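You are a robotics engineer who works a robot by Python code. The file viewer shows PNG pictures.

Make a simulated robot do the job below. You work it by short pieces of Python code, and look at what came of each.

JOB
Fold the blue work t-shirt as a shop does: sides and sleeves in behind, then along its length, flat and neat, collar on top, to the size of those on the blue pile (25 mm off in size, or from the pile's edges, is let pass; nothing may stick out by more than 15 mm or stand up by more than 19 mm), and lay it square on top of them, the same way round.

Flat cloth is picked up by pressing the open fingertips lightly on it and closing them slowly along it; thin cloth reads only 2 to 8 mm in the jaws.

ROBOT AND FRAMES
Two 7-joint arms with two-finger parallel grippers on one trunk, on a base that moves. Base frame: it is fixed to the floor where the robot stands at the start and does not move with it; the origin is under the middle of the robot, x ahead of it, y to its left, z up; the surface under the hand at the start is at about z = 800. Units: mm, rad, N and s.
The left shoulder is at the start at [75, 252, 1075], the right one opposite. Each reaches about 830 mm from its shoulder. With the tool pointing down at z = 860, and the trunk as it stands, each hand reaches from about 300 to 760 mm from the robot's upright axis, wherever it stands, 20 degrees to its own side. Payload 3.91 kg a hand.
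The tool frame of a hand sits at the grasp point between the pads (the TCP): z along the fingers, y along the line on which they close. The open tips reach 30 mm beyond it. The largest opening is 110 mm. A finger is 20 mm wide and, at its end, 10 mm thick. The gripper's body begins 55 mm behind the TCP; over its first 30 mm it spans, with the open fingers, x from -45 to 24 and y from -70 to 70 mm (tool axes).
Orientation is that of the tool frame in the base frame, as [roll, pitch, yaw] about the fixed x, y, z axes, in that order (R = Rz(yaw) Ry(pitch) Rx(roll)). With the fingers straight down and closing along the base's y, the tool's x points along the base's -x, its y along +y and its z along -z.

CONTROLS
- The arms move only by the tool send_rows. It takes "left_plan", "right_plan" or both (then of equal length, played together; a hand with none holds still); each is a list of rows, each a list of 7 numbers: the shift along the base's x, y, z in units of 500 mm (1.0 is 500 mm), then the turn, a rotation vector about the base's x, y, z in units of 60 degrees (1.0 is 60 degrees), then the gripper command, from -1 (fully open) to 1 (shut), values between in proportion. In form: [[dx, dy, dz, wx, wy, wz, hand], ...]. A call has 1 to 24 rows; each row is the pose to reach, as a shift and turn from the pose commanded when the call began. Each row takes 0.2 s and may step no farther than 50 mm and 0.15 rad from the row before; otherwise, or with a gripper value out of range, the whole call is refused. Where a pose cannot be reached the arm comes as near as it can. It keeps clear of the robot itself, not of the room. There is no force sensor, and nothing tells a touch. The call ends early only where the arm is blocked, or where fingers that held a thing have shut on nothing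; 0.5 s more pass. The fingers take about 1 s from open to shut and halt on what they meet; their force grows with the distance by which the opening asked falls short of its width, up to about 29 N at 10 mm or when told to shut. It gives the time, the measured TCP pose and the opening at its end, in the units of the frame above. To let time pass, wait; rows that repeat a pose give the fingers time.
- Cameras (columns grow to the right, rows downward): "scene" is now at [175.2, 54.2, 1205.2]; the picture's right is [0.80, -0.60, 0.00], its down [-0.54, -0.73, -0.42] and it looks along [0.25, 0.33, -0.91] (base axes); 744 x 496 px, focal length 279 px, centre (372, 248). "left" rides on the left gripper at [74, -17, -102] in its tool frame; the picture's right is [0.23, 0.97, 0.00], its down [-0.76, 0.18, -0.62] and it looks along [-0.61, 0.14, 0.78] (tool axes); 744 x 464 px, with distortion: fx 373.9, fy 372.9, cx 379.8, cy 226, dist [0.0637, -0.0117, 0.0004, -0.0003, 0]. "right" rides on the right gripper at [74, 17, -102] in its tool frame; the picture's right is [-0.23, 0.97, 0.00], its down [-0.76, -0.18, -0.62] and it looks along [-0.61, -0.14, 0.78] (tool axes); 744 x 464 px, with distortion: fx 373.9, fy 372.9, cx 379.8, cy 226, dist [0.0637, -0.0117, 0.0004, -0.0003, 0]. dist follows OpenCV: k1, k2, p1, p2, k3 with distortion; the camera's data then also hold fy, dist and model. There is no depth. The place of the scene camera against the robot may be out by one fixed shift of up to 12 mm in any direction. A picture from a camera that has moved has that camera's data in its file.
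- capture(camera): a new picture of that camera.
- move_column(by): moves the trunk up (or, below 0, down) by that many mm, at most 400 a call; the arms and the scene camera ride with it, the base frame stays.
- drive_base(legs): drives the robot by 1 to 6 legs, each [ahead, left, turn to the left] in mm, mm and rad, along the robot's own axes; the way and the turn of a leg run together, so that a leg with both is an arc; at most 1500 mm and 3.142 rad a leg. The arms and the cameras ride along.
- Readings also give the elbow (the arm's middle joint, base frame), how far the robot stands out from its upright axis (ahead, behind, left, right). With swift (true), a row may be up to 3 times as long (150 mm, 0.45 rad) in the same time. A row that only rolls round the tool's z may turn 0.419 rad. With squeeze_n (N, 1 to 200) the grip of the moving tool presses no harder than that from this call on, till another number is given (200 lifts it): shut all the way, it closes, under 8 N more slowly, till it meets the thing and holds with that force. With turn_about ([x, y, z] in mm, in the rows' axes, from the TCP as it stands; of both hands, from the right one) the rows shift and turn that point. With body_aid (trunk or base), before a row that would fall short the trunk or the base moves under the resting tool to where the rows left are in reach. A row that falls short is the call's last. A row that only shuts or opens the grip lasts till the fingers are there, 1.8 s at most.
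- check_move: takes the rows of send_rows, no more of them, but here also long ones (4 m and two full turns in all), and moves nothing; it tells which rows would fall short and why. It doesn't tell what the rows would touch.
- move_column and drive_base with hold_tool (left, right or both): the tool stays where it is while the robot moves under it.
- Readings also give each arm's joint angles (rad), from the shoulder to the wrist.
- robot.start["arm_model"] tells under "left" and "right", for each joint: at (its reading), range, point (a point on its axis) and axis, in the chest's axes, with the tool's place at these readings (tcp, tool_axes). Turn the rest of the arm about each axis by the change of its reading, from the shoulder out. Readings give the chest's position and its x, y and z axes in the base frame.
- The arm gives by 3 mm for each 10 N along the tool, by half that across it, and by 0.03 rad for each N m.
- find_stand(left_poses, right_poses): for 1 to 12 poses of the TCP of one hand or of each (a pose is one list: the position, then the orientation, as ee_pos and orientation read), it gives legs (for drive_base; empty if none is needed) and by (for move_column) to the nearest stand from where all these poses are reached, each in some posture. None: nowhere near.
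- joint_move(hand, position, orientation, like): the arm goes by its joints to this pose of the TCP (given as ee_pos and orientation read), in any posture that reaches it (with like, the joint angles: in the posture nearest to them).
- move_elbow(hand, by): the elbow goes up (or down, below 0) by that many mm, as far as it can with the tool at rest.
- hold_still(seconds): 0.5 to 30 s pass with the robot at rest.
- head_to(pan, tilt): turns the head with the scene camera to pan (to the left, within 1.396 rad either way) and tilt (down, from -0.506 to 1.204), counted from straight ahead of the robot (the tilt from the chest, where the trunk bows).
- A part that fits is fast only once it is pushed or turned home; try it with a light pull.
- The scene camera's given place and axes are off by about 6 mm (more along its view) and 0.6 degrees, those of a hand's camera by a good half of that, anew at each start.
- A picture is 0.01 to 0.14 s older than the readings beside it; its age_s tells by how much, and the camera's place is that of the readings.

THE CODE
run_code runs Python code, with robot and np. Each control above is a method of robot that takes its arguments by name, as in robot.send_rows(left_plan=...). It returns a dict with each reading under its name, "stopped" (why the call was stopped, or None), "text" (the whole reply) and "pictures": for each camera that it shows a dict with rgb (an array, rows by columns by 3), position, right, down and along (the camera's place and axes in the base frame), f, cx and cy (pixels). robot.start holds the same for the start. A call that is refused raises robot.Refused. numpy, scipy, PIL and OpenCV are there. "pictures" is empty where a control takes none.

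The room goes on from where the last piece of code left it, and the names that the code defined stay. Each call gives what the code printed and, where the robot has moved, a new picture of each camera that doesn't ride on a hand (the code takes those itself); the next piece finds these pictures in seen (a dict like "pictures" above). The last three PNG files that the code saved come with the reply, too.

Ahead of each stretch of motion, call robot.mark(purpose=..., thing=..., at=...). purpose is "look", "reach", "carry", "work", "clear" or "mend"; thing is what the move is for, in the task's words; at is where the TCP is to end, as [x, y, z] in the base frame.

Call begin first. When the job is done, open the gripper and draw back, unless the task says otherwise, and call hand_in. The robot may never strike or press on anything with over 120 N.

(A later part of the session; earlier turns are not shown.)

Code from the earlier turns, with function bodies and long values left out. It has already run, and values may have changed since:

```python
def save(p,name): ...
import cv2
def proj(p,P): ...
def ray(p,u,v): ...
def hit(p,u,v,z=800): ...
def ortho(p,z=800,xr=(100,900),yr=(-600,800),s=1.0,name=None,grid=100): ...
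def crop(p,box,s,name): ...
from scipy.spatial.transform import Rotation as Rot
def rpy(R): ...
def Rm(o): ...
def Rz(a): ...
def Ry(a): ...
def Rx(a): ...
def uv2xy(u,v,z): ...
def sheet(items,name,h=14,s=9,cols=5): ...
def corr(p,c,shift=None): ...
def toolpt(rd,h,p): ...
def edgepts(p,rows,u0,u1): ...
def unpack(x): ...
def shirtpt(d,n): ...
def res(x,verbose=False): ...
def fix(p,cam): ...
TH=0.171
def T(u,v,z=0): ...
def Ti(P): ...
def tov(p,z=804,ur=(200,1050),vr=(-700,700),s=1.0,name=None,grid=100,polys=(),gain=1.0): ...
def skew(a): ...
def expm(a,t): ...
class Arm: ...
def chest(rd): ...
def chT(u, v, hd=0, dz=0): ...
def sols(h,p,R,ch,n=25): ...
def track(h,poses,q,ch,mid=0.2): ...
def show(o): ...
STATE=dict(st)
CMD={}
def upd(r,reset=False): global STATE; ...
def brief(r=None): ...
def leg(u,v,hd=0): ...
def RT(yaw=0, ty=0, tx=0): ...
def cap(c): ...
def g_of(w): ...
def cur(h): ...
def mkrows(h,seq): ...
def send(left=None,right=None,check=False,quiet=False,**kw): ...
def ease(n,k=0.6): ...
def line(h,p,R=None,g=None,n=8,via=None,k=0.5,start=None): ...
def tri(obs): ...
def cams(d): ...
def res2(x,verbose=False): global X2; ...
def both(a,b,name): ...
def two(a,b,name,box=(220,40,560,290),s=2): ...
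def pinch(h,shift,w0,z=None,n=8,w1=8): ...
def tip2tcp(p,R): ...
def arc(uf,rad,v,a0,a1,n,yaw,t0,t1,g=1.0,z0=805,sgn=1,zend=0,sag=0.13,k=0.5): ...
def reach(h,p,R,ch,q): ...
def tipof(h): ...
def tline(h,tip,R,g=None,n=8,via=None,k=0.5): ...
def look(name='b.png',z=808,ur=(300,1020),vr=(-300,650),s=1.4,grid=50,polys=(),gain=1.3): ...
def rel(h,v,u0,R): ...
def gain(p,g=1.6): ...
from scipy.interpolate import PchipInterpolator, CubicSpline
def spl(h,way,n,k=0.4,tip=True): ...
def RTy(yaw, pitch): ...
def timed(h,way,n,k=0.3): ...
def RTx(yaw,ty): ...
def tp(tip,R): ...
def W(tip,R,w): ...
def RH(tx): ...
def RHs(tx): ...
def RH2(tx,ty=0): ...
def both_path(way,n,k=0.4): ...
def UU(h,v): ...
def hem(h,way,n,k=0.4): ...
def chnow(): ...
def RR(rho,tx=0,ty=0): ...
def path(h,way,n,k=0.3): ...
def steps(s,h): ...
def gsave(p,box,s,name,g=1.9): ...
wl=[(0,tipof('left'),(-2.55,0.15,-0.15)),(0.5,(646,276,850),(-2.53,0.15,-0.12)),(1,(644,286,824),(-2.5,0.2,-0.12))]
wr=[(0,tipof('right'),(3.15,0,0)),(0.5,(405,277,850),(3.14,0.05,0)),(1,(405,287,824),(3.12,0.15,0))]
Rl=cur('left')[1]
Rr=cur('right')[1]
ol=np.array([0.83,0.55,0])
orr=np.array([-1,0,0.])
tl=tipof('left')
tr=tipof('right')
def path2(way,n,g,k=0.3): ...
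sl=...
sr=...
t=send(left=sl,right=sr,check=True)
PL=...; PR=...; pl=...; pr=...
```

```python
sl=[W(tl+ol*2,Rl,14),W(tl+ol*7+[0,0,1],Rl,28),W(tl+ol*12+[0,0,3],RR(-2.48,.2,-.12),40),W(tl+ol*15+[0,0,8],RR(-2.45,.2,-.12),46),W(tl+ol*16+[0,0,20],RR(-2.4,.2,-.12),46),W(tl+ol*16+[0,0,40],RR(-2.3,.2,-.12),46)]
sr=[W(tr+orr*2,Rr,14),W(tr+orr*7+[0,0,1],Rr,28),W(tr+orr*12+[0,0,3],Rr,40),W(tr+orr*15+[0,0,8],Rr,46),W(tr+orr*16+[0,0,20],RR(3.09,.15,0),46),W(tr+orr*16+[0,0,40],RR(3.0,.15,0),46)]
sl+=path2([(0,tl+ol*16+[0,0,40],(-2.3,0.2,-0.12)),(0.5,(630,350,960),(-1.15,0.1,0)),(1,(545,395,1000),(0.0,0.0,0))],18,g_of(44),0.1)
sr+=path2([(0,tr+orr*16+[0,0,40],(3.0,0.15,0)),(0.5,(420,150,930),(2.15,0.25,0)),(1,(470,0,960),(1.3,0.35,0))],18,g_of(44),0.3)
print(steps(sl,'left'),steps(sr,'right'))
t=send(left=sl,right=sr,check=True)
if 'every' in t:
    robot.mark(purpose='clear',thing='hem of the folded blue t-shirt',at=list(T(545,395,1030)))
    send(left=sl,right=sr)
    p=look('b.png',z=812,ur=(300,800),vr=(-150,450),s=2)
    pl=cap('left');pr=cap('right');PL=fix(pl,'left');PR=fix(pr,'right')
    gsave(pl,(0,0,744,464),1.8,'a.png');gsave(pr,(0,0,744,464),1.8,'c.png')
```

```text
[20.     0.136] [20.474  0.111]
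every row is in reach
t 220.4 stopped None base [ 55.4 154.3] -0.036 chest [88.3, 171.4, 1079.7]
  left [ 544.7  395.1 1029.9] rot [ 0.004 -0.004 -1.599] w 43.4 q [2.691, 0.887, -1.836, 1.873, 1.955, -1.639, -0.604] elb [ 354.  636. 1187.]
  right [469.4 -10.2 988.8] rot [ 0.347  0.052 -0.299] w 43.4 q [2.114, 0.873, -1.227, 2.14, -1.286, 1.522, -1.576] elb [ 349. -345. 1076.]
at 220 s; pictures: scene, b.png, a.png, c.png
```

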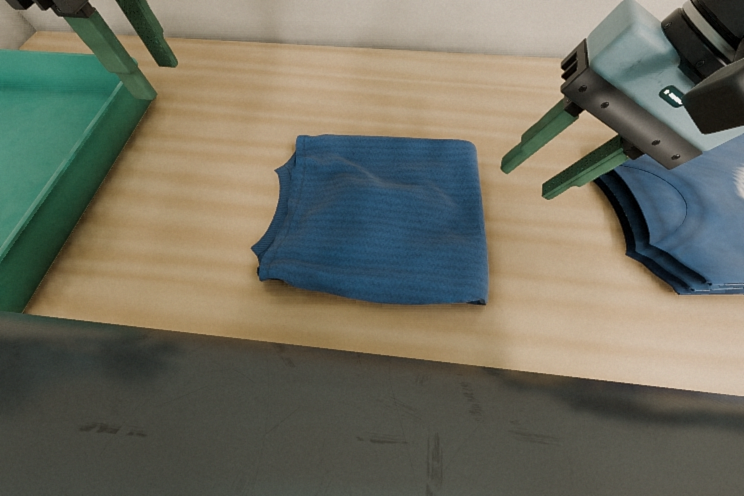

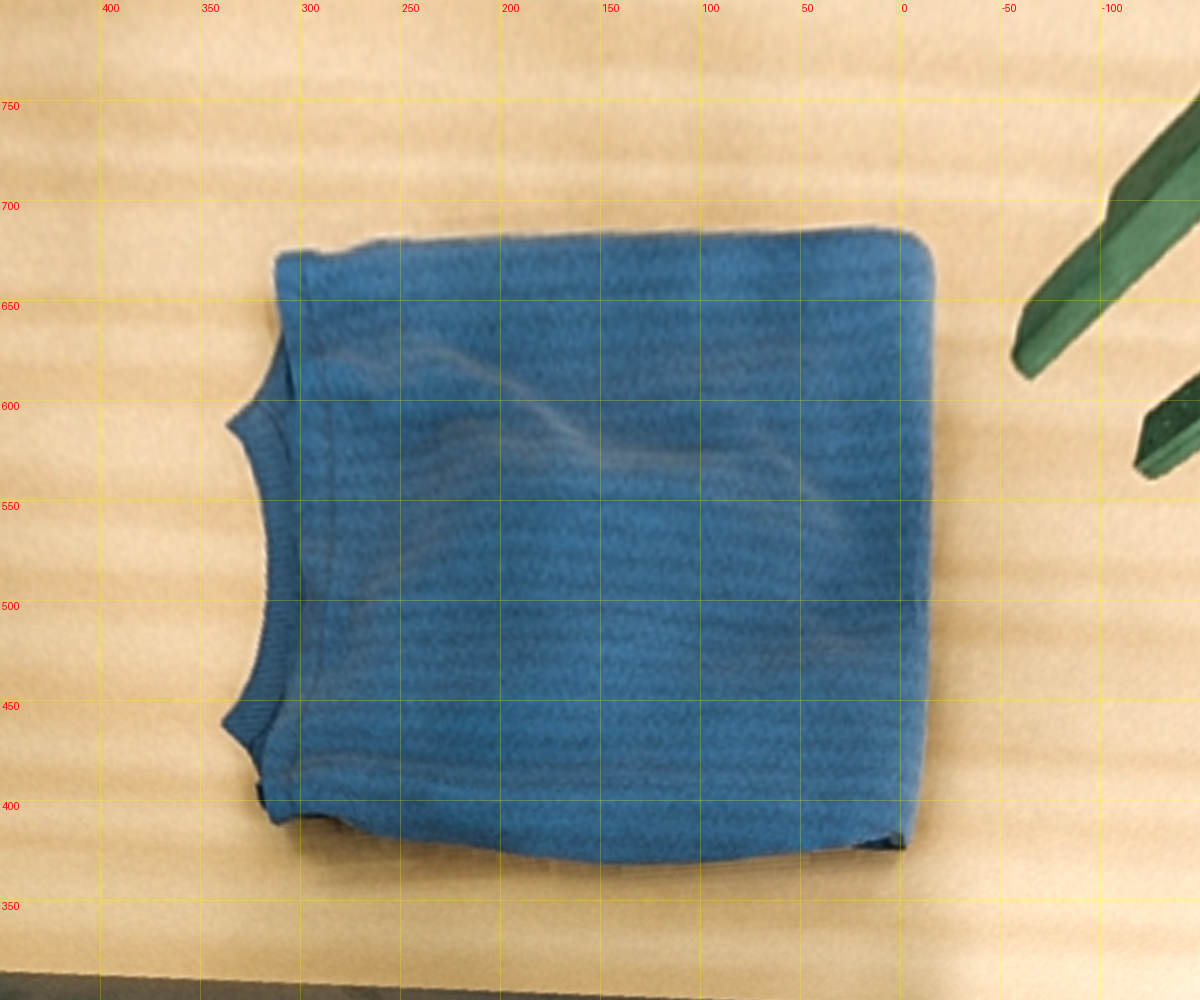

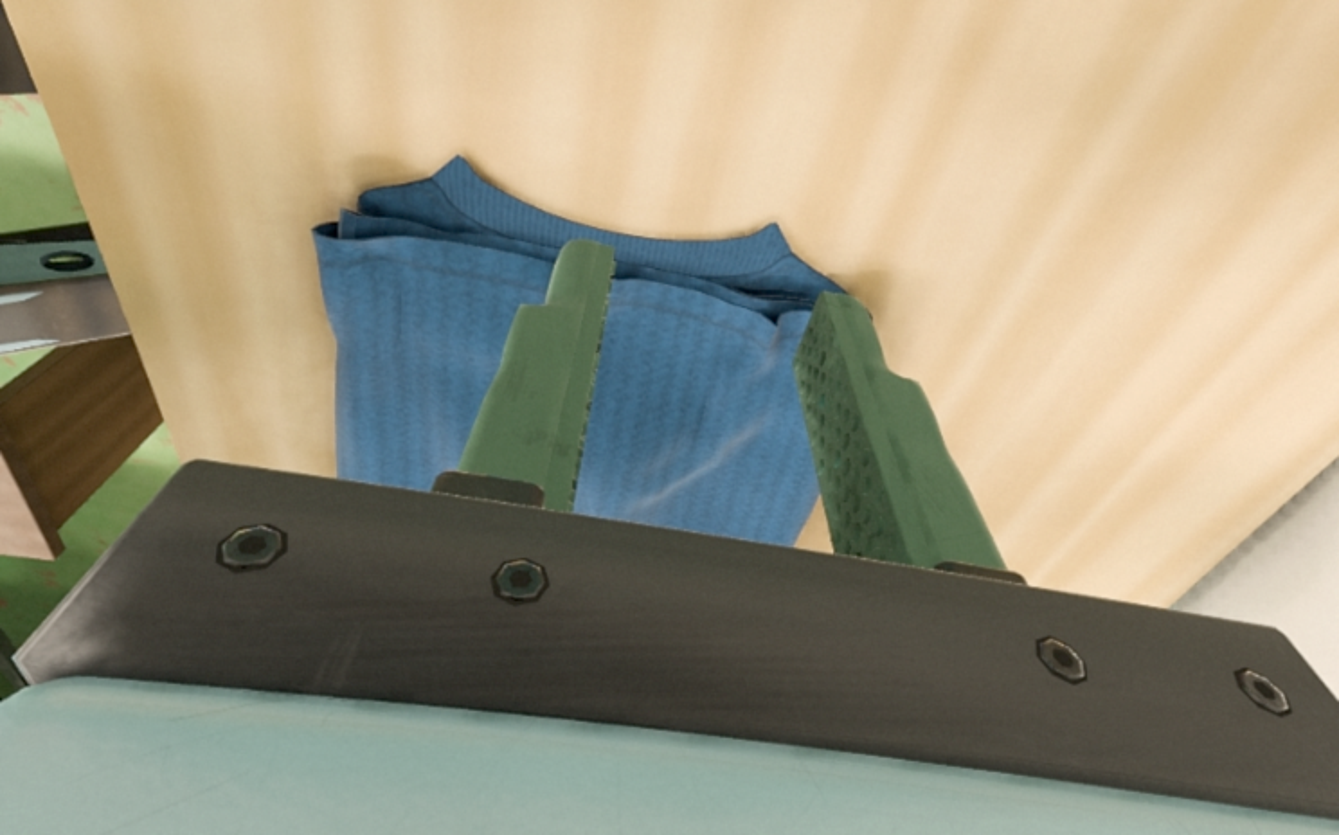

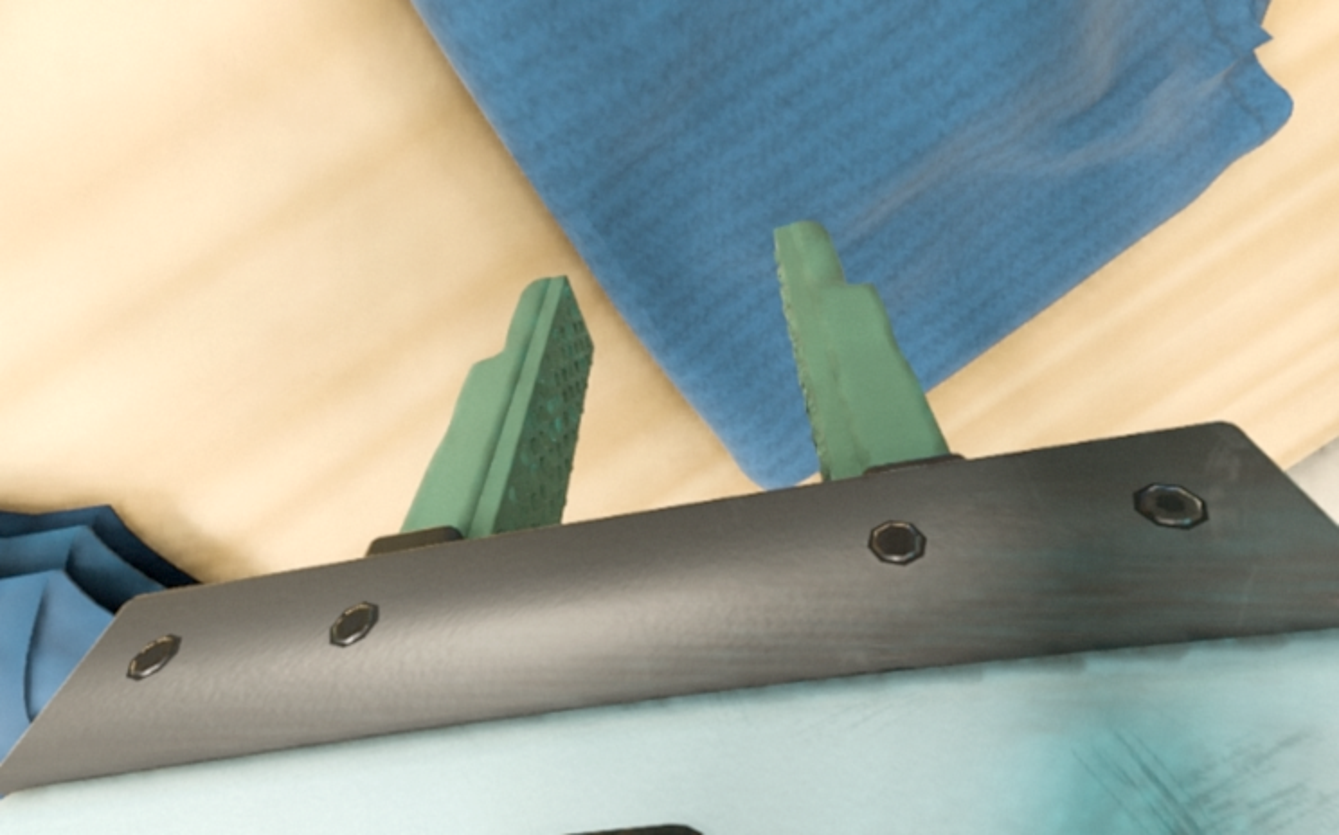

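```python
S0=p;PL0=PL;PR0=PR
print([Ti(x['position']).round(0) for x in(S0,PL0,PR0)])
def bluemask(p):
    a=p['rgb'].astype(float); return (a[...,2]-a[...,0])/(a.sum(-1)+30)
def edge_along(p,P0,P1,n=400,thr=0.03):
    """first blue point going from P0 to P1 (table frame)"""
    s=np.linspace(0,1,n)[:,None]; P=np.array(P0)*(1-s)+np.array(P1)*s
    uv=proj(p,P@Rz(TH).T).astype(np.float32); m=cv2.remap(bluemask(p).astype(np.float32),uv[None,:,0],uv[None,:,1],cv2.INTER_LINEAR)[0]
    i=np.argmax(m>thr); return P[i] if m[i]>thr and i>0 else np.full(3,np.nan)
for v in(290,250,200,150,100,50,15):
    print(v,end=': ')
    for z in(812,820,828):
        print('z',z,'far',[round(edge_along(x,(740,v,z),(600,v,z))[0]) if not np.isnan(edge_along(x,(740,v,z),(600,v,z))[0]) else None for x in(S0,PL0,PR0)],'near',[round(edge_along(x,(340,v,z),(450,v,z))[0]) if not np.isnan(edge_along(x,(340,v,z),(450,v,z))[0]) else None for x in(S0,PL0)],end=' | ')
    print()
for z in(812,820,828):
    print('fold',z,[[np.round(edge_along(x,(u,-60,z),(u,60,z))[1]) for x in(S0,PR0)] for u in(400,450,500,550,640)])
tov(PL0,z=818,ur=(340,720),vr=(100,380),s=3.2,grid=20,name='a.png',gain=1.5)
crop(S0,(240,120,500,320),5,'c.png')
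```

```text
[array([ 269.,  151., 1188.]), array([ 524.,  464., 1129.]), array([ 407.,   -7., 1096.])]
290: z 812 far [673, 628, 667] near [392, 374] | z 820 far [665, 626, 660] near [390, 378] | z 828 far [656, 623, 653] near [387, 382] | 
250: z 812 far [679, 634, 674] near [381, 374] | z 820 far [670, 634, 667] near [379, 378] | z 828 far [661, 647, 659] near [377, 383] | 
200: z 812 far [680, 659, 675] near [375, 374] | z 820 far [672, 659, 668] near [373, 377] | z 828 far [663, 659, 660] near [371, 380] | 
150: z 812 far [682, 674, 676] near [369, 369] | z 820 far [673, 671, 669] near [367, 372] | z 828 far [664, 666, 661] near [365, 375] | 
100: z 812 far [682, None, 677] near [369, None] | z 820 far [673, None, 669] near [367, None] | z 828 far [665, None, 662] near [365, None] | 
50: z 812 far [683, None, None] near [374, None] | z 820 far [674, None, None] near [372, None] | z 828 far [666, None, None] near [370, None] | 
15: z 812 far [685, None, 679] near [377, None] | z 820 far [676, None, 671] near [374, None] | z 828 far [667, None, 664] near [372, None] | 
fold 812 [[np.float64(-8.0), np.float64(-8.0)], [np.float64(-13.0), np.float64(-12.0)], [np.float64(-14.0), np.float64(-36.0)], [np.float64(-15.0), np.float64(-15.0)], [np.float64(-15.0), np.float64(-12.0)]]
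fold 820 [[np.float64(-5.0), np.float64(-8.0)], [np.float64(-9.0), np.float64(-11.0)], [np.float64(-11.0), np.float64(-13.0)], [np.float64(-11.0), np.float64(nan)], [np.float64(-12.0), np.float64(-12.0)]]
fold 828 [[np.float64(-2.0), np.float64(-8.0)], [np.float64(-6.0), np.float64(-11.0)], [np.float64(-7.0), np.float64(-29.0)], [np.float64(-8.0), np.float64(nan)], [np.float64(-9.0), np.float64(-11.0)]]
at 220 s; pictures: a.png, c.png
```

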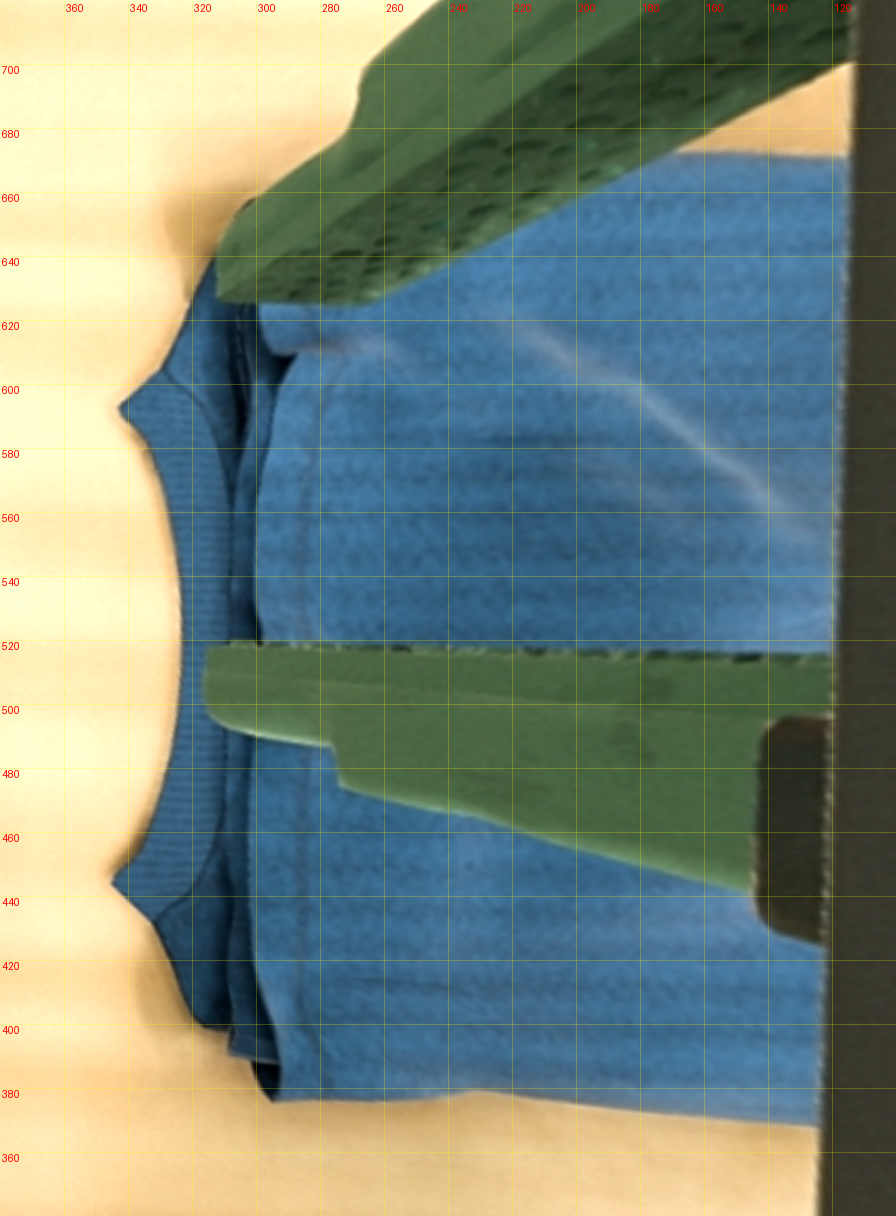

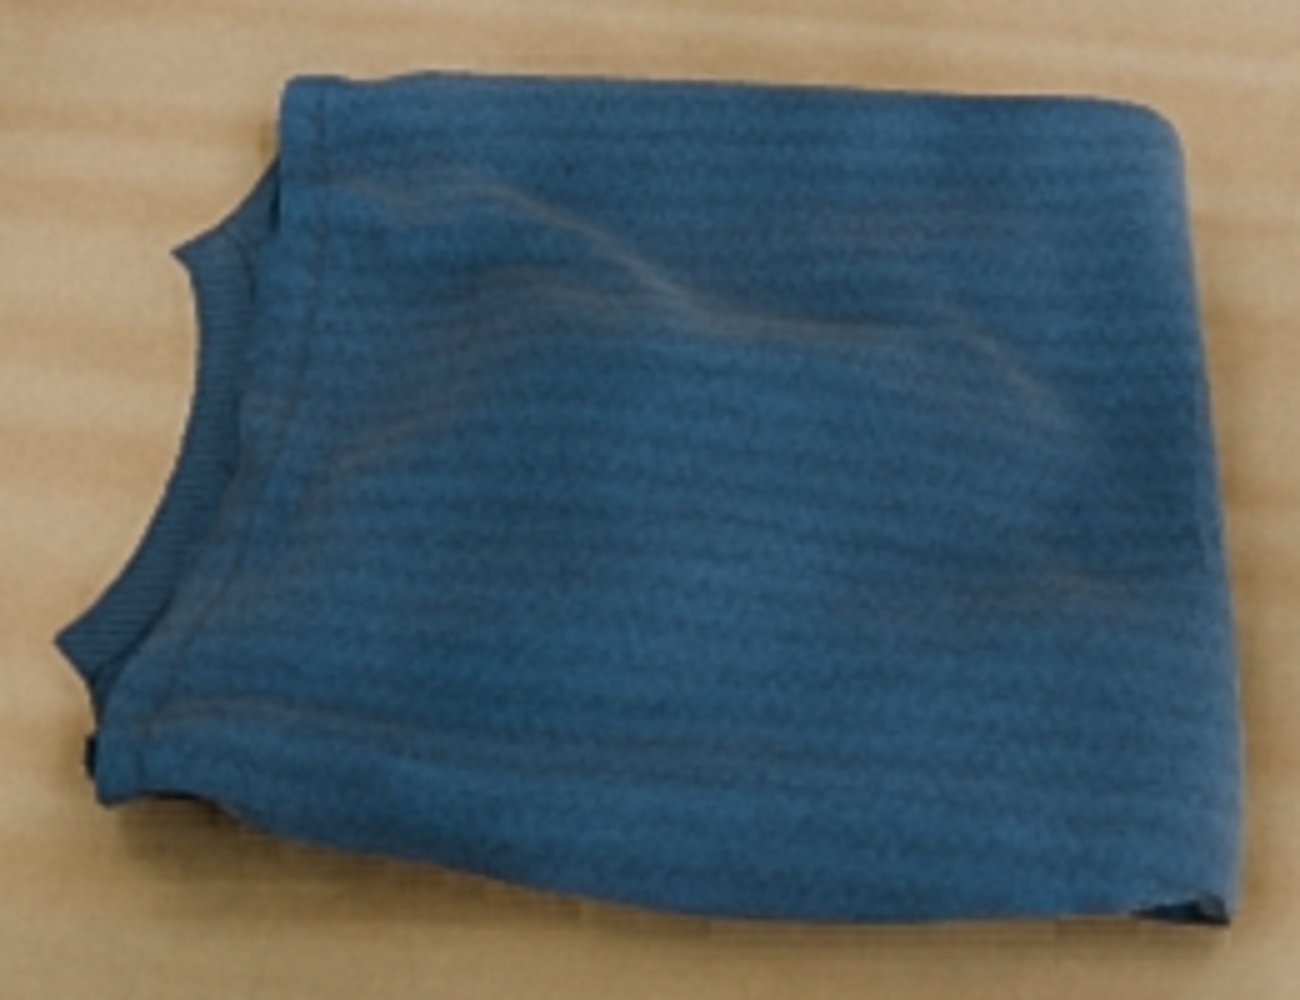

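```python
DL=0.3
OUT={'left':np.array([-np.cos(DL),np.sin(DL),0]),'right':np.array([np.cos(DL),np.sin(DL),0])}
YAW={'left':np.pi/2-DL,'right':-np.pi/2+DL}
def Rpick(h,b): return Rot.from_rotvec(np.cross([0,0,1.],OUT[h])*b).as_matrix()@RT(YAW[h])
def padpose(h,Pin,b,w):
    y=OUT[h]*np.cos(b)-np.array([0,0,np.sin(b)]); R=Rpick(h,b); return W(np.array(Pin,float)+y*w/2,R,w)
def sheet(h,c,psi,half,tau,rho,b=0.0):
    sg=-1 if h=='left' else 1
    tip=np.array(c,float)+Rz(psi)@np.array([sg*half,0,0]); R=Rz(psi)@Rx(tau)@Ry(sg*b)@Rz(sg*rho)@RT(YAW[h])
    return tp(tip,R)
def interp(keys,n):
    t=np.arange(len(keys)); f=PchipInterpolator(t,np.array(keys,float)); return f(np.linspace(0,len(keys)-1,n+1)[1:])
def shp(h,k): return sheet(h,k[:3],*k[3:])
def rep(h,poses,q,ch,every=4):
    o=track(h,poses,q,ch); bad=[i for i,x in enumerate(o) if x[1]>3 or x[2]>0.02]
    print(h,'bad',bad)
    for x in o[every-1::every]:
        w=ch[1]@np.zeros(3); wr_=x[3][5]; print('   ',x[0].round(2),round(x[1]),'elb',x[3][3].round(0),'wr',wr_.round(0))
    return o[-1][0]
B0=(55,154,0.3); B1=(80,-170,-0.75)
def rel(c,psi,Ba,Bb):  # the pose at stand Ba which the drive takes to (c,psi) at stand Bb
    d=Rz(Ba[2]-Bb[2])@(np.array(c,float)-[Bb[0],Bb[1],0]); return d+[Ba[0],Ba[1],0],psi+Ba[2]-Bb[2]
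PSI=-np.pi+0.09
c3,ps3=rel((583,-580,1195),PSI,B0,B1); print(c3,ps3)
keys=[(525,291,810,0,104,0,0,.2),(525,255,910,0,108,.4,0,.2),(545,215,1070,-0.2,108,.7,0,.2),(590,250,1160,-1.0,108,.85,0,.2),(*c3,ps3,108,.9,0,.2)]
keys2=[(583,-580,1195,PSI,108,.9,0,.2),(583,-575,1135,PSI,108,.9,0.1,.2),(574,-480,1050,PSI,108,.65,.8,.15),(565,-380,965,PSI,108,.3,1.7,.05),(556,-285,875,PSI,108,-.1,2.5,0)]
for h in('left','right'):
    q=np.array(STATE[h+'_joint angles']); ch=chT(*B0)
    p0=cur(h); y0=Rz(B0[2]+0.036)
    st=(y0@(p0[0]-[55.4,154.3,0])+[55.4,154.3,0],y0@p0[1],0)
    sq=line(h,*padpose(h,(425,290,811) if h=='left' else (625,290,811),.15,45)[:2],0,n=16,start=st)
    q=rep(h,[s[:2] for s in sq],q,ch,16)
    q=rep(h,[shp(h,k) for k in interp(keys,24)],q,ch,6)
    q=rep(h,[shp(h,k) for k in interp(keys2,24)],q,chT(*B1),6)
```

```text
[ 660.922  386.31  1195.   ] -2.0015926535897934
left bad []
    [ 1.92  0.41 -1.56  2.2   1.25 -1.57  2.75] 0 elb [ 315.  609. 1014.] wr [ 372.  306. 1025.]
left bad []
    [ 2.5  -0.04 -1.75  1.96  1.69 -1.66  2.86] 0 elb [ 357.  467. 1195.] wr [ 373.  171. 1109.]
    [ 2.84 -0.17 -1.64  1.69  1.84 -1.92  2.41] 0 elb [ 307.  407. 1288.] wr [ 369.  109. 1235.]
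    [ 2.66  0.35 -1.4   1.93  1.3  -1.73  1.41] 0 elb [ 285.  581. 1245.] wr [ 372.  290. 1302.]
    [ 2.3   0.36 -0.92  0.86  1.63 -1.4  -0.58] 0 elb [ 318.  600. 1152.] wr [ 571.  595. 1329.]
left bad []
    [ 2.14  0.44 -0.87  1.07  1.57 -1.35 -0.63] 0 elb [ 615. -157. 1100.] wr [ 719. -393. 1269.]
    [ 2.07  0.71 -1.02  1.44  1.63 -1.44 -1.16] 0 elb [ 637.  -73. 1077.] wr [ 703. -336. 1223.]
    [ 2.13  0.91 -1.29  1.68  1.65 -1.56 -1.95] 0 elb [ 638.  -12. 1087.] wr [ 678. -305. 1175.]
    [ 2.17  0.97 -1.58  1.79  1.61 -1.7  -2.71] 0 elb [ 636.   10. 1085.] wr [ 666. -297. 1094.]
right bad []
    [ 2.08  0.04 -1.69  0.84 -1.41  1.56 -0.78] 0 elb [ 512.   48. 1059.] wr [ 678.  306. 1025.]
right bad []
    [ 2.12  0.49 -1.46  1.37 -1.25  1.39 -0.75] 0 elb [ 531.  -99. 1078.] wr [ 677.  171. 1109.]
    [ 2.21  0.75 -1.22  1.51 -1.14  1.37 -0.62] 0 elb [ 508. -185. 1110.] wr [ 666.   49. 1235.]
    [ 2.33  0.86 -1.11  1.91 -1.68  1.37  0.44] 0 elb [ 486. -222. 1139.] wr [ 536.   35. 1302.]
    [ 2.78  0.08 -1.61  1.43 -1.83  1.85  1.52] 0 elb [ 450.   14. 1280.] wr [ 444.  319. 1329.]
right bad []
    [ 2.73  0.1  -1.69  1.57 -1.84  1.8   1.57] 0 elb [ 161. -593. 1265.] wr [ 417. -420. 1269.]
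    [ 2.67 -0.02 -1.68  1.62 -1.61  1.76  1.14] 0 elb [ 195. -569. 1247.] wr [ 422. -362. 1223.]
    [ 2.51 -0.14 -1.64  1.57 -1.42  1.65  0.4 ] 0 elb [ 233. -553. 1198.] wr [ 441. -326. 1175.]
    [ 2.23 -0.18 -1.62  1.56 -1.4   1.43 -0.34] 0 elb [ 256. -556. 1110.] wr [ 450. -317. 1094.]
at 220 s; pictures: none, as the robot has not moved
```

```python
DL=0.33
OUT={'left':np.array([-np.cos(DL),np.sin(DL),0]),'right':np.array([np.cos(DL),np.sin(DL),0])}
YAW={'left':np.pi/2-DL,'right':-np.pi/2+DL}
robot.mark(purpose='reach',thing='shoulders of the folded blue t-shirt',at=list(T(402,298,845)))
r=robot.drive_base(legs=[[0,0,0.33]]); upd(r,True); brief(); print(r['stopped'])
PIN={'left':np.array([425,290,811.]),'right':np.array([625,290,811.])}
def hov(h,dz,b=0.15,w=46):
    a,R,g=padpose(h,PIN[h]+[0,0,dz],b,w); return a+30*R[:,2],R,g
def yline(h,tip,R,g,n,via,k=0.3):
    return tline(h,tip,R,g,n,via,k)
sl=yline('left',*hov('left',55),n=21,via=(405,360,960)); sr=yline('right',*hov('right',55),n=21,via=(630,260,950))
print(steps(sl,'left'),steps(sr,'right'))
t=send(left=sl,right=sr,check=True)
if 'every' in t and not r['stopped']:
    send(left=sl,right=sr)
    pl=cap('left');pr=cap('right');PL=fix(pl,'left');PR=fix(pr,'right')
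    both(gain(pl,1.4),gain(pr,1.4),'a.png')
    tov(PL,z=815,ur=(350,480),vr=(230,370),s=6,grid=10,name='b.png',gain=1.6); tov(PR,z=815,ur=(570,700),vr=(230,370),s=6,grid=10,name='c.png',gain=1.6)
```

```text
t 221.9 stopped None base [ 59.1 153.5] 0.29 chest [82.8, 189.6, 1079.6]
  left [ 441.7  539.5 1030. ] rot [ 0.003 -0.002 -1.273] w 43.4 q [2.691, 0.885, -1.836, 1.871, 1.955, -1.639, -0.609] elb [ 183.  706. 1187.]
  right [501.1 131.7 988.7] rot [0.331 0.106 0.03 ] w 43.4 q [2.114, 0.871, -1.227, 2.14, -1.288, 1.524, -1.576] elb [ 495. -223. 1076.]
None
[16.38  0.14] [15.     0.075]
every row is in reach
t 226.7 stopped None base [ 59.1 153.5] 0.29 chest [82.6, 189.8, 1079.8]
  left [398.7 298.9 891.9] rot [-0.132 -0.092  1.24 ] w 46.5 q [2.616, 0.333, -1.988, 2.243, 1.655, -1.049, 2.782] elb [ 314.  582. 1210.]
  right [650.3 299.6 892.2] rot [-0.132  0.094 -1.237] w 46.5 q [2.131, 0.049, -1.538, 0.885, -1.48, 1.705, -0.768] elb [ 518.   44. 1072.]
at 227 s; pictures: scene, a.png, b.png, c.png
```

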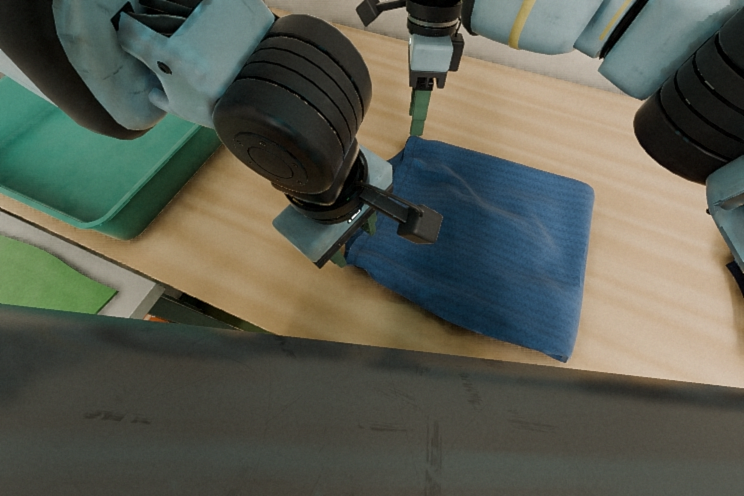

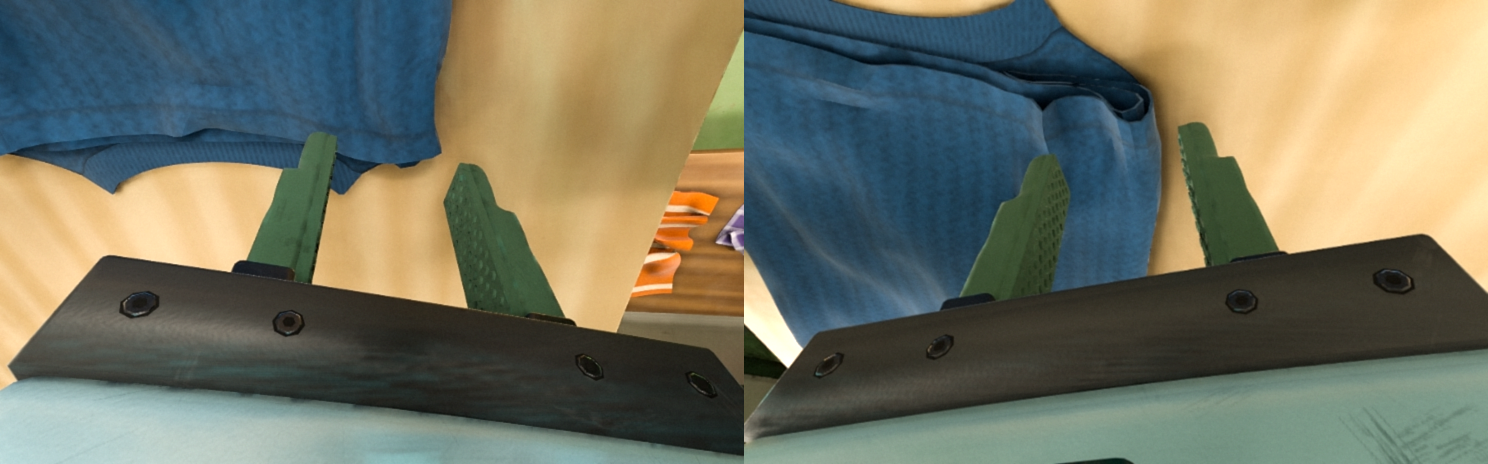

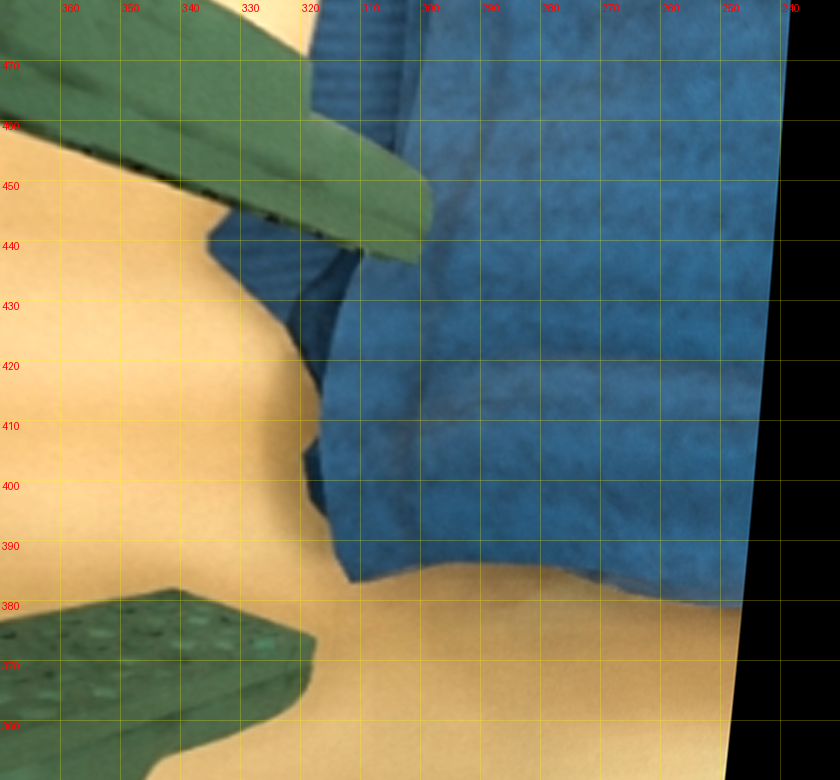

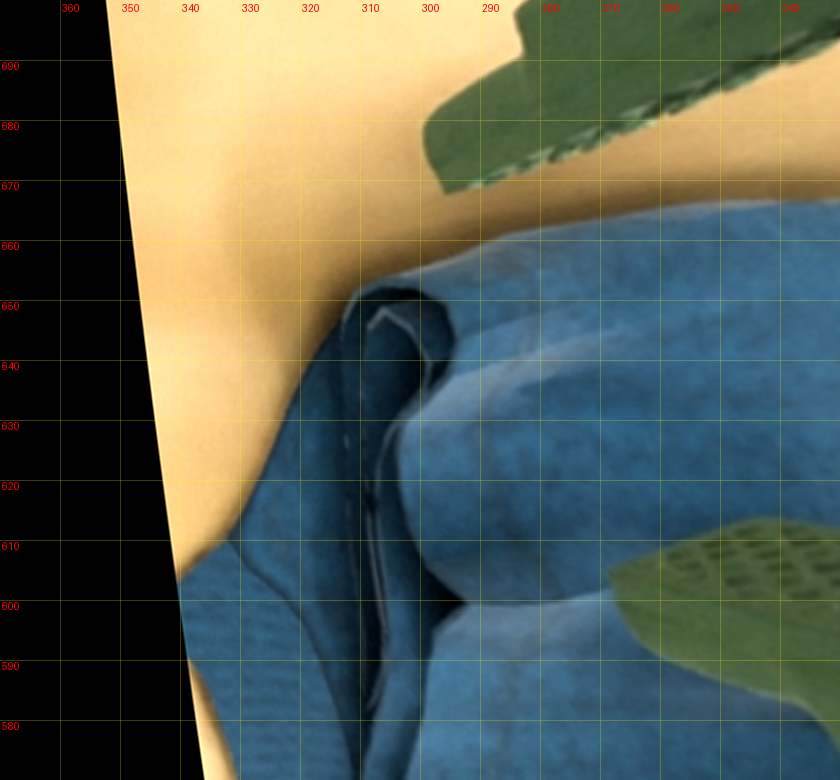

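```python
B0=(59.1,153.5,0.29); B1=(80,-170,-0.75)
c3,ps3=rel((583,-580,1195),PSI,B0,B1); print(c3,ps3)
keys=[(523,291,811,0,103,0,0,.22),(535,292,905,-0.05,106,.2,.15,.15),(605,320,1040,-0.5,107,.45,.25,.03),(645,350,1150,-1.2,107,.75,.25,0),(*c3,ps3,107,.9,.25,0)]
ks=interp(keys,24)
t=send(left=[(*shp('left',k),1.0) for k in ks],right=[(*shp('right',k),1.0) for k in ks],check=True)
for h in('left','right'): q=rep(h,[shp(h,k) for k in ks],np.array(STATE[h+'_joint angles']),chnow(),4)
```

```text
[ 667.315  379.739 1195.   ] -2.0115926535897932
right hand would fall short: row 23, 24 (row 23: the arm would meet the robot's body; short by 15.0 mm and 0.122 rad; the last pose is in reach with the trunk moved by 50.0 mm; with body_aid the robot looks for a place from which the rows are in reach)
left bad []
    [ 2.27  0.28 -1.65  2.14  1.49 -1.59  2.67] 0 elb [ 352.  573. 1114.] wr [ 384.  267. 1084.]
    [ 2.51  0.23 -1.66  1.98  1.73 -1.67  2.31] 0 elb [ 339.  554. 1190.] wr [ 415.  256. 1158.]
    [ 2.64  0.28 -1.64  1.76  1.69 -1.8   1.61] 0 elb [ 314.  563. 1229.] wr [ 459.  290. 1238.]
    [ 2.65  0.41 -1.53  1.7   1.41 -1.77  0.97] 0 elb [ 291.  598. 1229.] wr [ 461.  348. 1294.]
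    [ 2.46  0.53 -1.26  1.57  1.24 -1.52  0.26] 0 elb [ 288.  638. 1176.] wr [ 483.  448. 1321.]
    [ 2.31  0.41 -0.98  1.09  1.45 -1.34 -0.63] 0 elb [ 320.  613. 1145.] wr [ 557.  550. 1332.]
right bad []
    [ 2.17  0.23 -1.6   1.14 -1.31  1.51 -0.8 ] 0 elb [ 532.  -15. 1083.] wr [ 672.  260. 1084.]
    [ 2.26  0.34 -1.51  1.23 -1.31  1.46 -0.78] 0 elb [ 533.  -51. 1114.] wr [ 673.  220. 1158.]
    [ 2.35  0.42 -1.41  1.3  -1.46  1.42 -0.45] 0 elb [ 527.  -81. 1145.] wr [ 659.  182. 1238.]
    [ 2.45  0.48 -1.35  1.52 -1.74  1.46  0.16] 0 elb [ 517. -102. 1174.] wr [ 587.  173. 1294.]
    [ 2.64  0.33 -1.47  1.57 -1.89  1.69  0.76] 0 elb [ 494.  -60. 1232.] wr [ 507.  236. 1321.]
    [ 2.84 -0.05 -1.73  1.21 -1.72  1.94  1.17] 0 elb [ 430.   54. 1283.] wr [ 466.  357. 1332.]
at 227 s; pictures: scene
```

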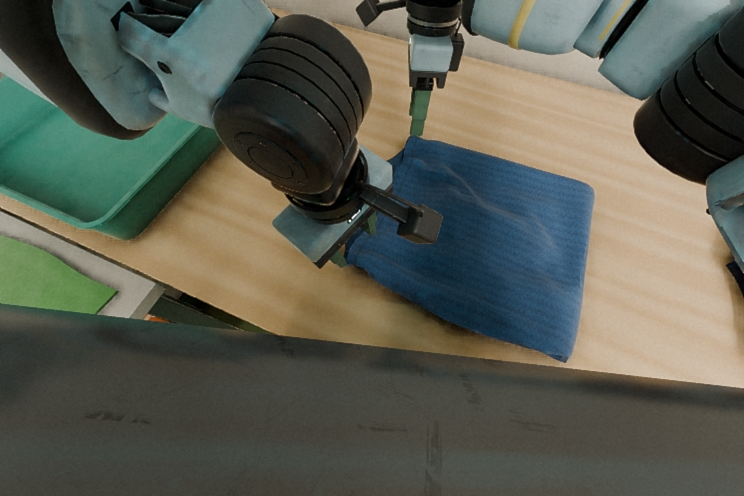

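```python
import io,contextlib
def tokey(k,Ba,Bb):
    c,ps=rel(k[:3],k[3],Ba,Bb); return (*c,ps,*k[4:])
def test(B1,tau=0.85,rho0=.25):
    k3=tokey((583,-580,1190,PSI,107,tau,rho0,0),B0,B1)
    m=(np.array([605,320,1040,-0.5])+np.array(k3[:4]))/2
    keys=[(523,291,811,0,103,0,0,.22),(535,292,905,-0.05,106,.2,.15,.15),(605,320,1040,-0.5,107,.45,.25,.03),(m[0]+10,m[1],1150,m[3],107,.75,.25,0),k3]
    keys2=[(583,-580,1190,PSI,107,tau,rho0,0),(583,-575,1135,PSI,107,tau,rho0+.1,0),(574,-480,1050,PSI,107,.5,1.0,0),(565,-380,965,PSI,107,.15,1.8,0),(556,-285,875,PSI,107,-.15,2.45,0)]
    ks=list(interp(keys,12))+[tokey(k,B0,B1) for k in interp(keys2,12)]
    print(B1,np.round(k3[:4],2)); send(left=[(*shp('left',k),1.0) for k in ks],right=[(*shp('right',k),1.0) for k in ks],check=True)
for B in[(80,-120,-0.85),(80,-120,-0.7),(60,-140,-0.7),(80,-170,-0.55),(100,-80,-0.8)]: test(B)
```

```text
(80, -120, -0.85) [ 687.12  418.45 1190.     -1.91]
left hand would fall short: row 19, 20, 21, 22, 23, 24 (row 19: joint 1, 3, 7 at its end (1 is at the shoulder); short by 10.0 mm and 1.344 rad; another posture of the arm reaches the last pose; with body_aid the robot looks for a place from which the rows are in reach)
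(80, -120, -0.7) [ 719.66  321.62 1190.     -2.06]
left hand would fall short: row 19, 20, 21, 22, 23, 24 (row 19: joint 3, 7 at its end (1 is at the shoulder); short by 9.0 mm and 1.239 rad; another posture of the arm reaches the last pose; with body_aid the robot looks for a place from which the rows are in reach)
(60, -140, -0.7) [ 713.92  349.32 1190.     -2.06]
left hand would fall short: row 19, 20, 21, 22, 23, 24 (row 19: joint 3, 7 at its end (1 is at the shoulder); short by 9.0 mm and 1.204 rad; another posture of the arm reaches the last pose; with body_aid the robot looks for a place from which the rows are in reach)
(80, -170, -0.55) [ 700.14  254.4  1190.     -2.21]
left hand would fall short: row 18, 19, 20, 21, 22, 23, 24 (row 18: joint 5, 7 at its end (1 is at the shoulder); short by 10.0 mm and 1.396 rad; another posture of the arm reaches the last pose; with body_aid the robot looks for a place from which the rows are in reach)
right hand would fall short: row 12, 13, 14, 15, 16, 17, 18, 19, 20, 21, 22, 23, 24 (row 12: the arm would meet the robot's body; short by 10.0 mm and 0.175 rad; no clear posture reaches the last pose from here; it does with the base -71.0 mm ahead and 71.0 to the left; it does with the tool turned by [-0.349, 0.384, 0.07] rad about the base axes; with body_aid the robot looks for a place from which the rows are in reach)
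(100, -80, -0.8) [ 725.79  350.5  1190.     -1.96]
left hand would fall short: row 19, 20, 21, 22, 23, 24 (row 19: joint 3, 7 at its end (1 is at the shoulder); short by 10.0 mm and 1.326 rad; another posture of the arm reaches the last pose; with body_aid the robot looks for a place from which the rows are in reach)
at 227 s; pictures: scene
```

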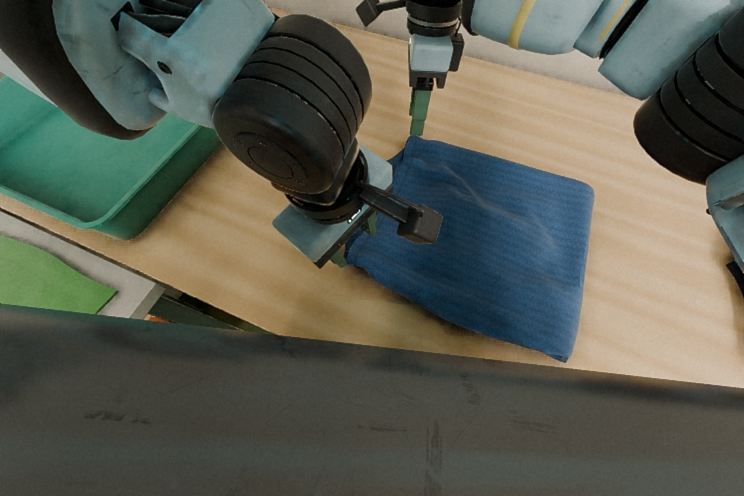

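```python
def mkrows(h,seq):
    p0,R0_,_=CMD[h]; rows=[]; prev=np.zeros(3)
    for p,R,g in seq:
        rv=Rot.from_matrix(Rz(TH)@R@R0_.T).as_rotvec(); n=np.linalg.norm(rv)
        if n>1e-6:
            alt=rv*(1-2*np.pi/n)
            if np.linalg.norm(alt-prev)<np.linalg.norm(rv-prev): rv=alt
        prev=rv
        rows.append([float(a) for a in np.r_[(T(*p)-p0)/500,rv/(np.pi/3),g]])
    return rows
for B in[(80,-120,-0.85),(80,-120,-0.7),(100,-80,-0.8),(80,-100,-0.8)]: test(B)
```

```text
(80, -120, -0.85) [ 687.12  418.45 1190.     -1.91]
every row is in reach
(80, -120, -0.7) [ 719.66  321.62 1190.     -2.06]
every row is in reach
(100, -80, -0.8) [ 725.79  350.5  1190.     -1.96]
every row is in reach
(80, -100, -0.8) [ 717.31  377.48 1190.     -1.96]
every row is in reach
at 227 s; pictures: scene
```

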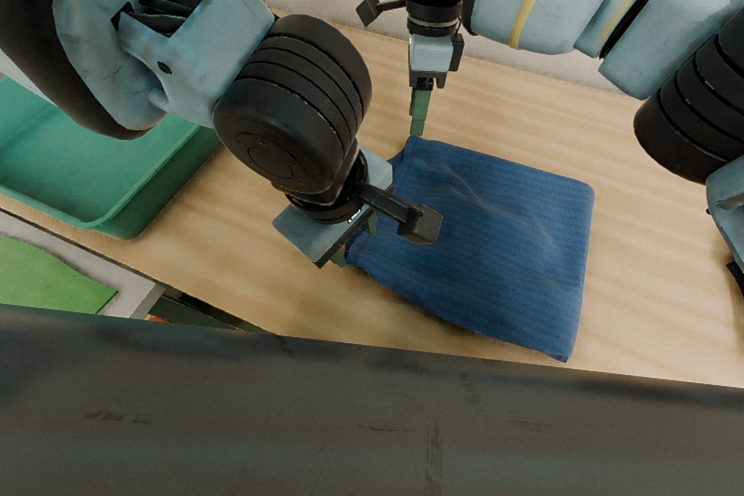

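```python
WW={'left':49,'right':42}; BB={'left':0.135,'right':0.15}
PIN={'left':np.array([425,290,811.]),'right':np.array([625,290,809.])}
def desc(h,n): 
    a,R,g=padpose(h,PIN[h],BB[h],WW[h]); return line(h,a,R,g,n=n,k=0.7)
def defl():
    for h in('left','right'):
        d=Ti(STATE[h+'_ee_pos'])-cur(h)[0]; w=STATE[h+'_grip_width']
        tips=[Ti(toolpt(STATE,h,(0,s*w/2,30))).round(1) for s in(-1,1)]
        print(h,'defl',d.round(1),'pads',tips)
send(left=desc('left',7),right=desc('right',7)); defl()
pl=cap('left');pr=cap('right'); two(gain(pl,1.5),gain(pr,1.5),'a.png',box=(200,20,560,290))
```

```text
t 228.6 stopped None base [ 59.1 153.5] 0.29 chest [82.3, 189.5, 1080.2]
  left [398.2 299.2 838.9] rot [-0.126 -0.085  1.239] w 49.7 q [2.515, 0.288, -2.082, 2.229, 1.494, -0.991, 2.857] elb [ 333.  574. 1180.]
  right [648.9 298.6 837.1] rot [-0.132  0.094 -1.238] w 43.4 q [2.046, 0.049, -1.571, 0.883, -1.522, 1.623, -0.778] elb [ 517.   45. 1043.]
left defl [0.  0.  1.5] pads [array([425.5, 289.7, 812.7]), array([378.9, 305.7, 805.7])]
right defl [-0.   0.5  1.6] pads [array([624.3, 290.2, 810.7]), array([664.9, 304.1, 804.2])]
at 229 s; pictures: scene, a.png
```

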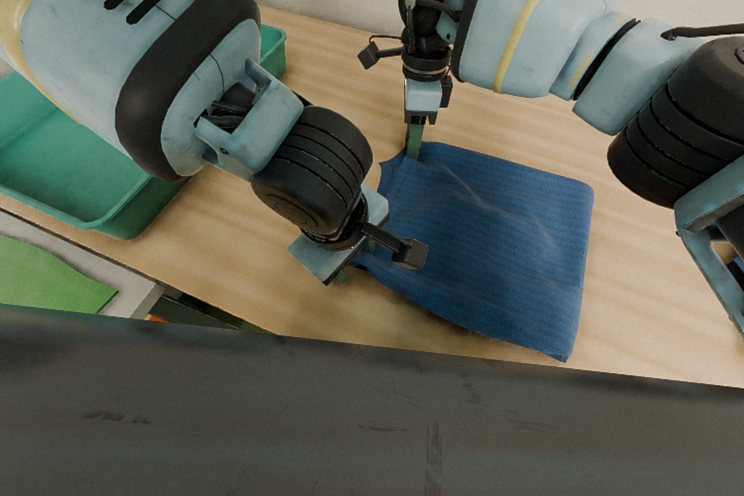

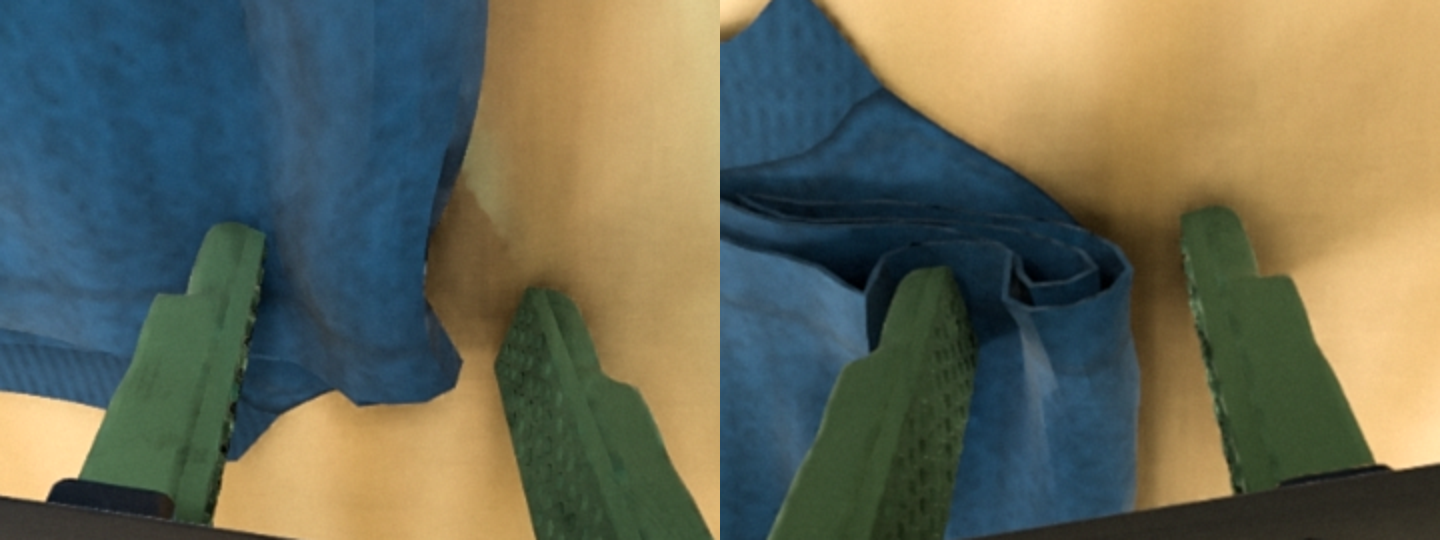

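```python
def closeseq(h,n=10,w1=14):
    out=[]
    for i in range(1,n+1):
        w=WW[h]+(w1-WW[h])*i/n
        b=min(np.arcsin(9/(w+7)),0.27); b=BB[h]+(b-BB[h])*min(1,i/2)
        out.append(padpose(h,PIN[h]-[0,0,0.7],b,w))
    a,R,_=padpose(h,PIN[h]-[0,0,0.2],0.27,10); out.append((a,R,1.0)); out.append((a,R,1.0)); return out
sl=closeseq('left');sr=closeseq('right')
t=send(left=sl,right=sr,check=True)
if 'every' in t:
    send(left=sl,right=sr); defl()
    pl=cap('left');pr=cap('right'); two(gain(pl,1.5),gain(pr,1.5),'a.png',box=(200,20,560,290))
```

```text
every row is in reach
t 234.5 stopped None base [ 59.1 153.5] 0.29 chest [81.9, 189.5, 1080.1]
  left [411.9 294.  841.1] rot [-0.237 -0.17   1.236] w 8.4 q [2.463, 0.319, -2.042, 2.262, 1.299, -1.025, 2.962] elb [ 333.  584. 1164.]
  right [636.3 294.6 839. ] rot [-0.234  0.165 -1.234] w 7.3 q [2.037, 0.014, -1.555, 0.799, -1.463, 1.716, -0.815] elb [ 513.   55. 1040.]
left defl [-0.9 -0.2  2.7] pads [array([423.4, 290.1, 813.4]), array([415.8, 292.7, 811.1])]
right defl [-0.8  0.5  2.6] pads [array([625.5, 290.9, 811. ]), array([632.1, 293.1, 809.1])]
at 235 s; pictures: scene, a.png
```

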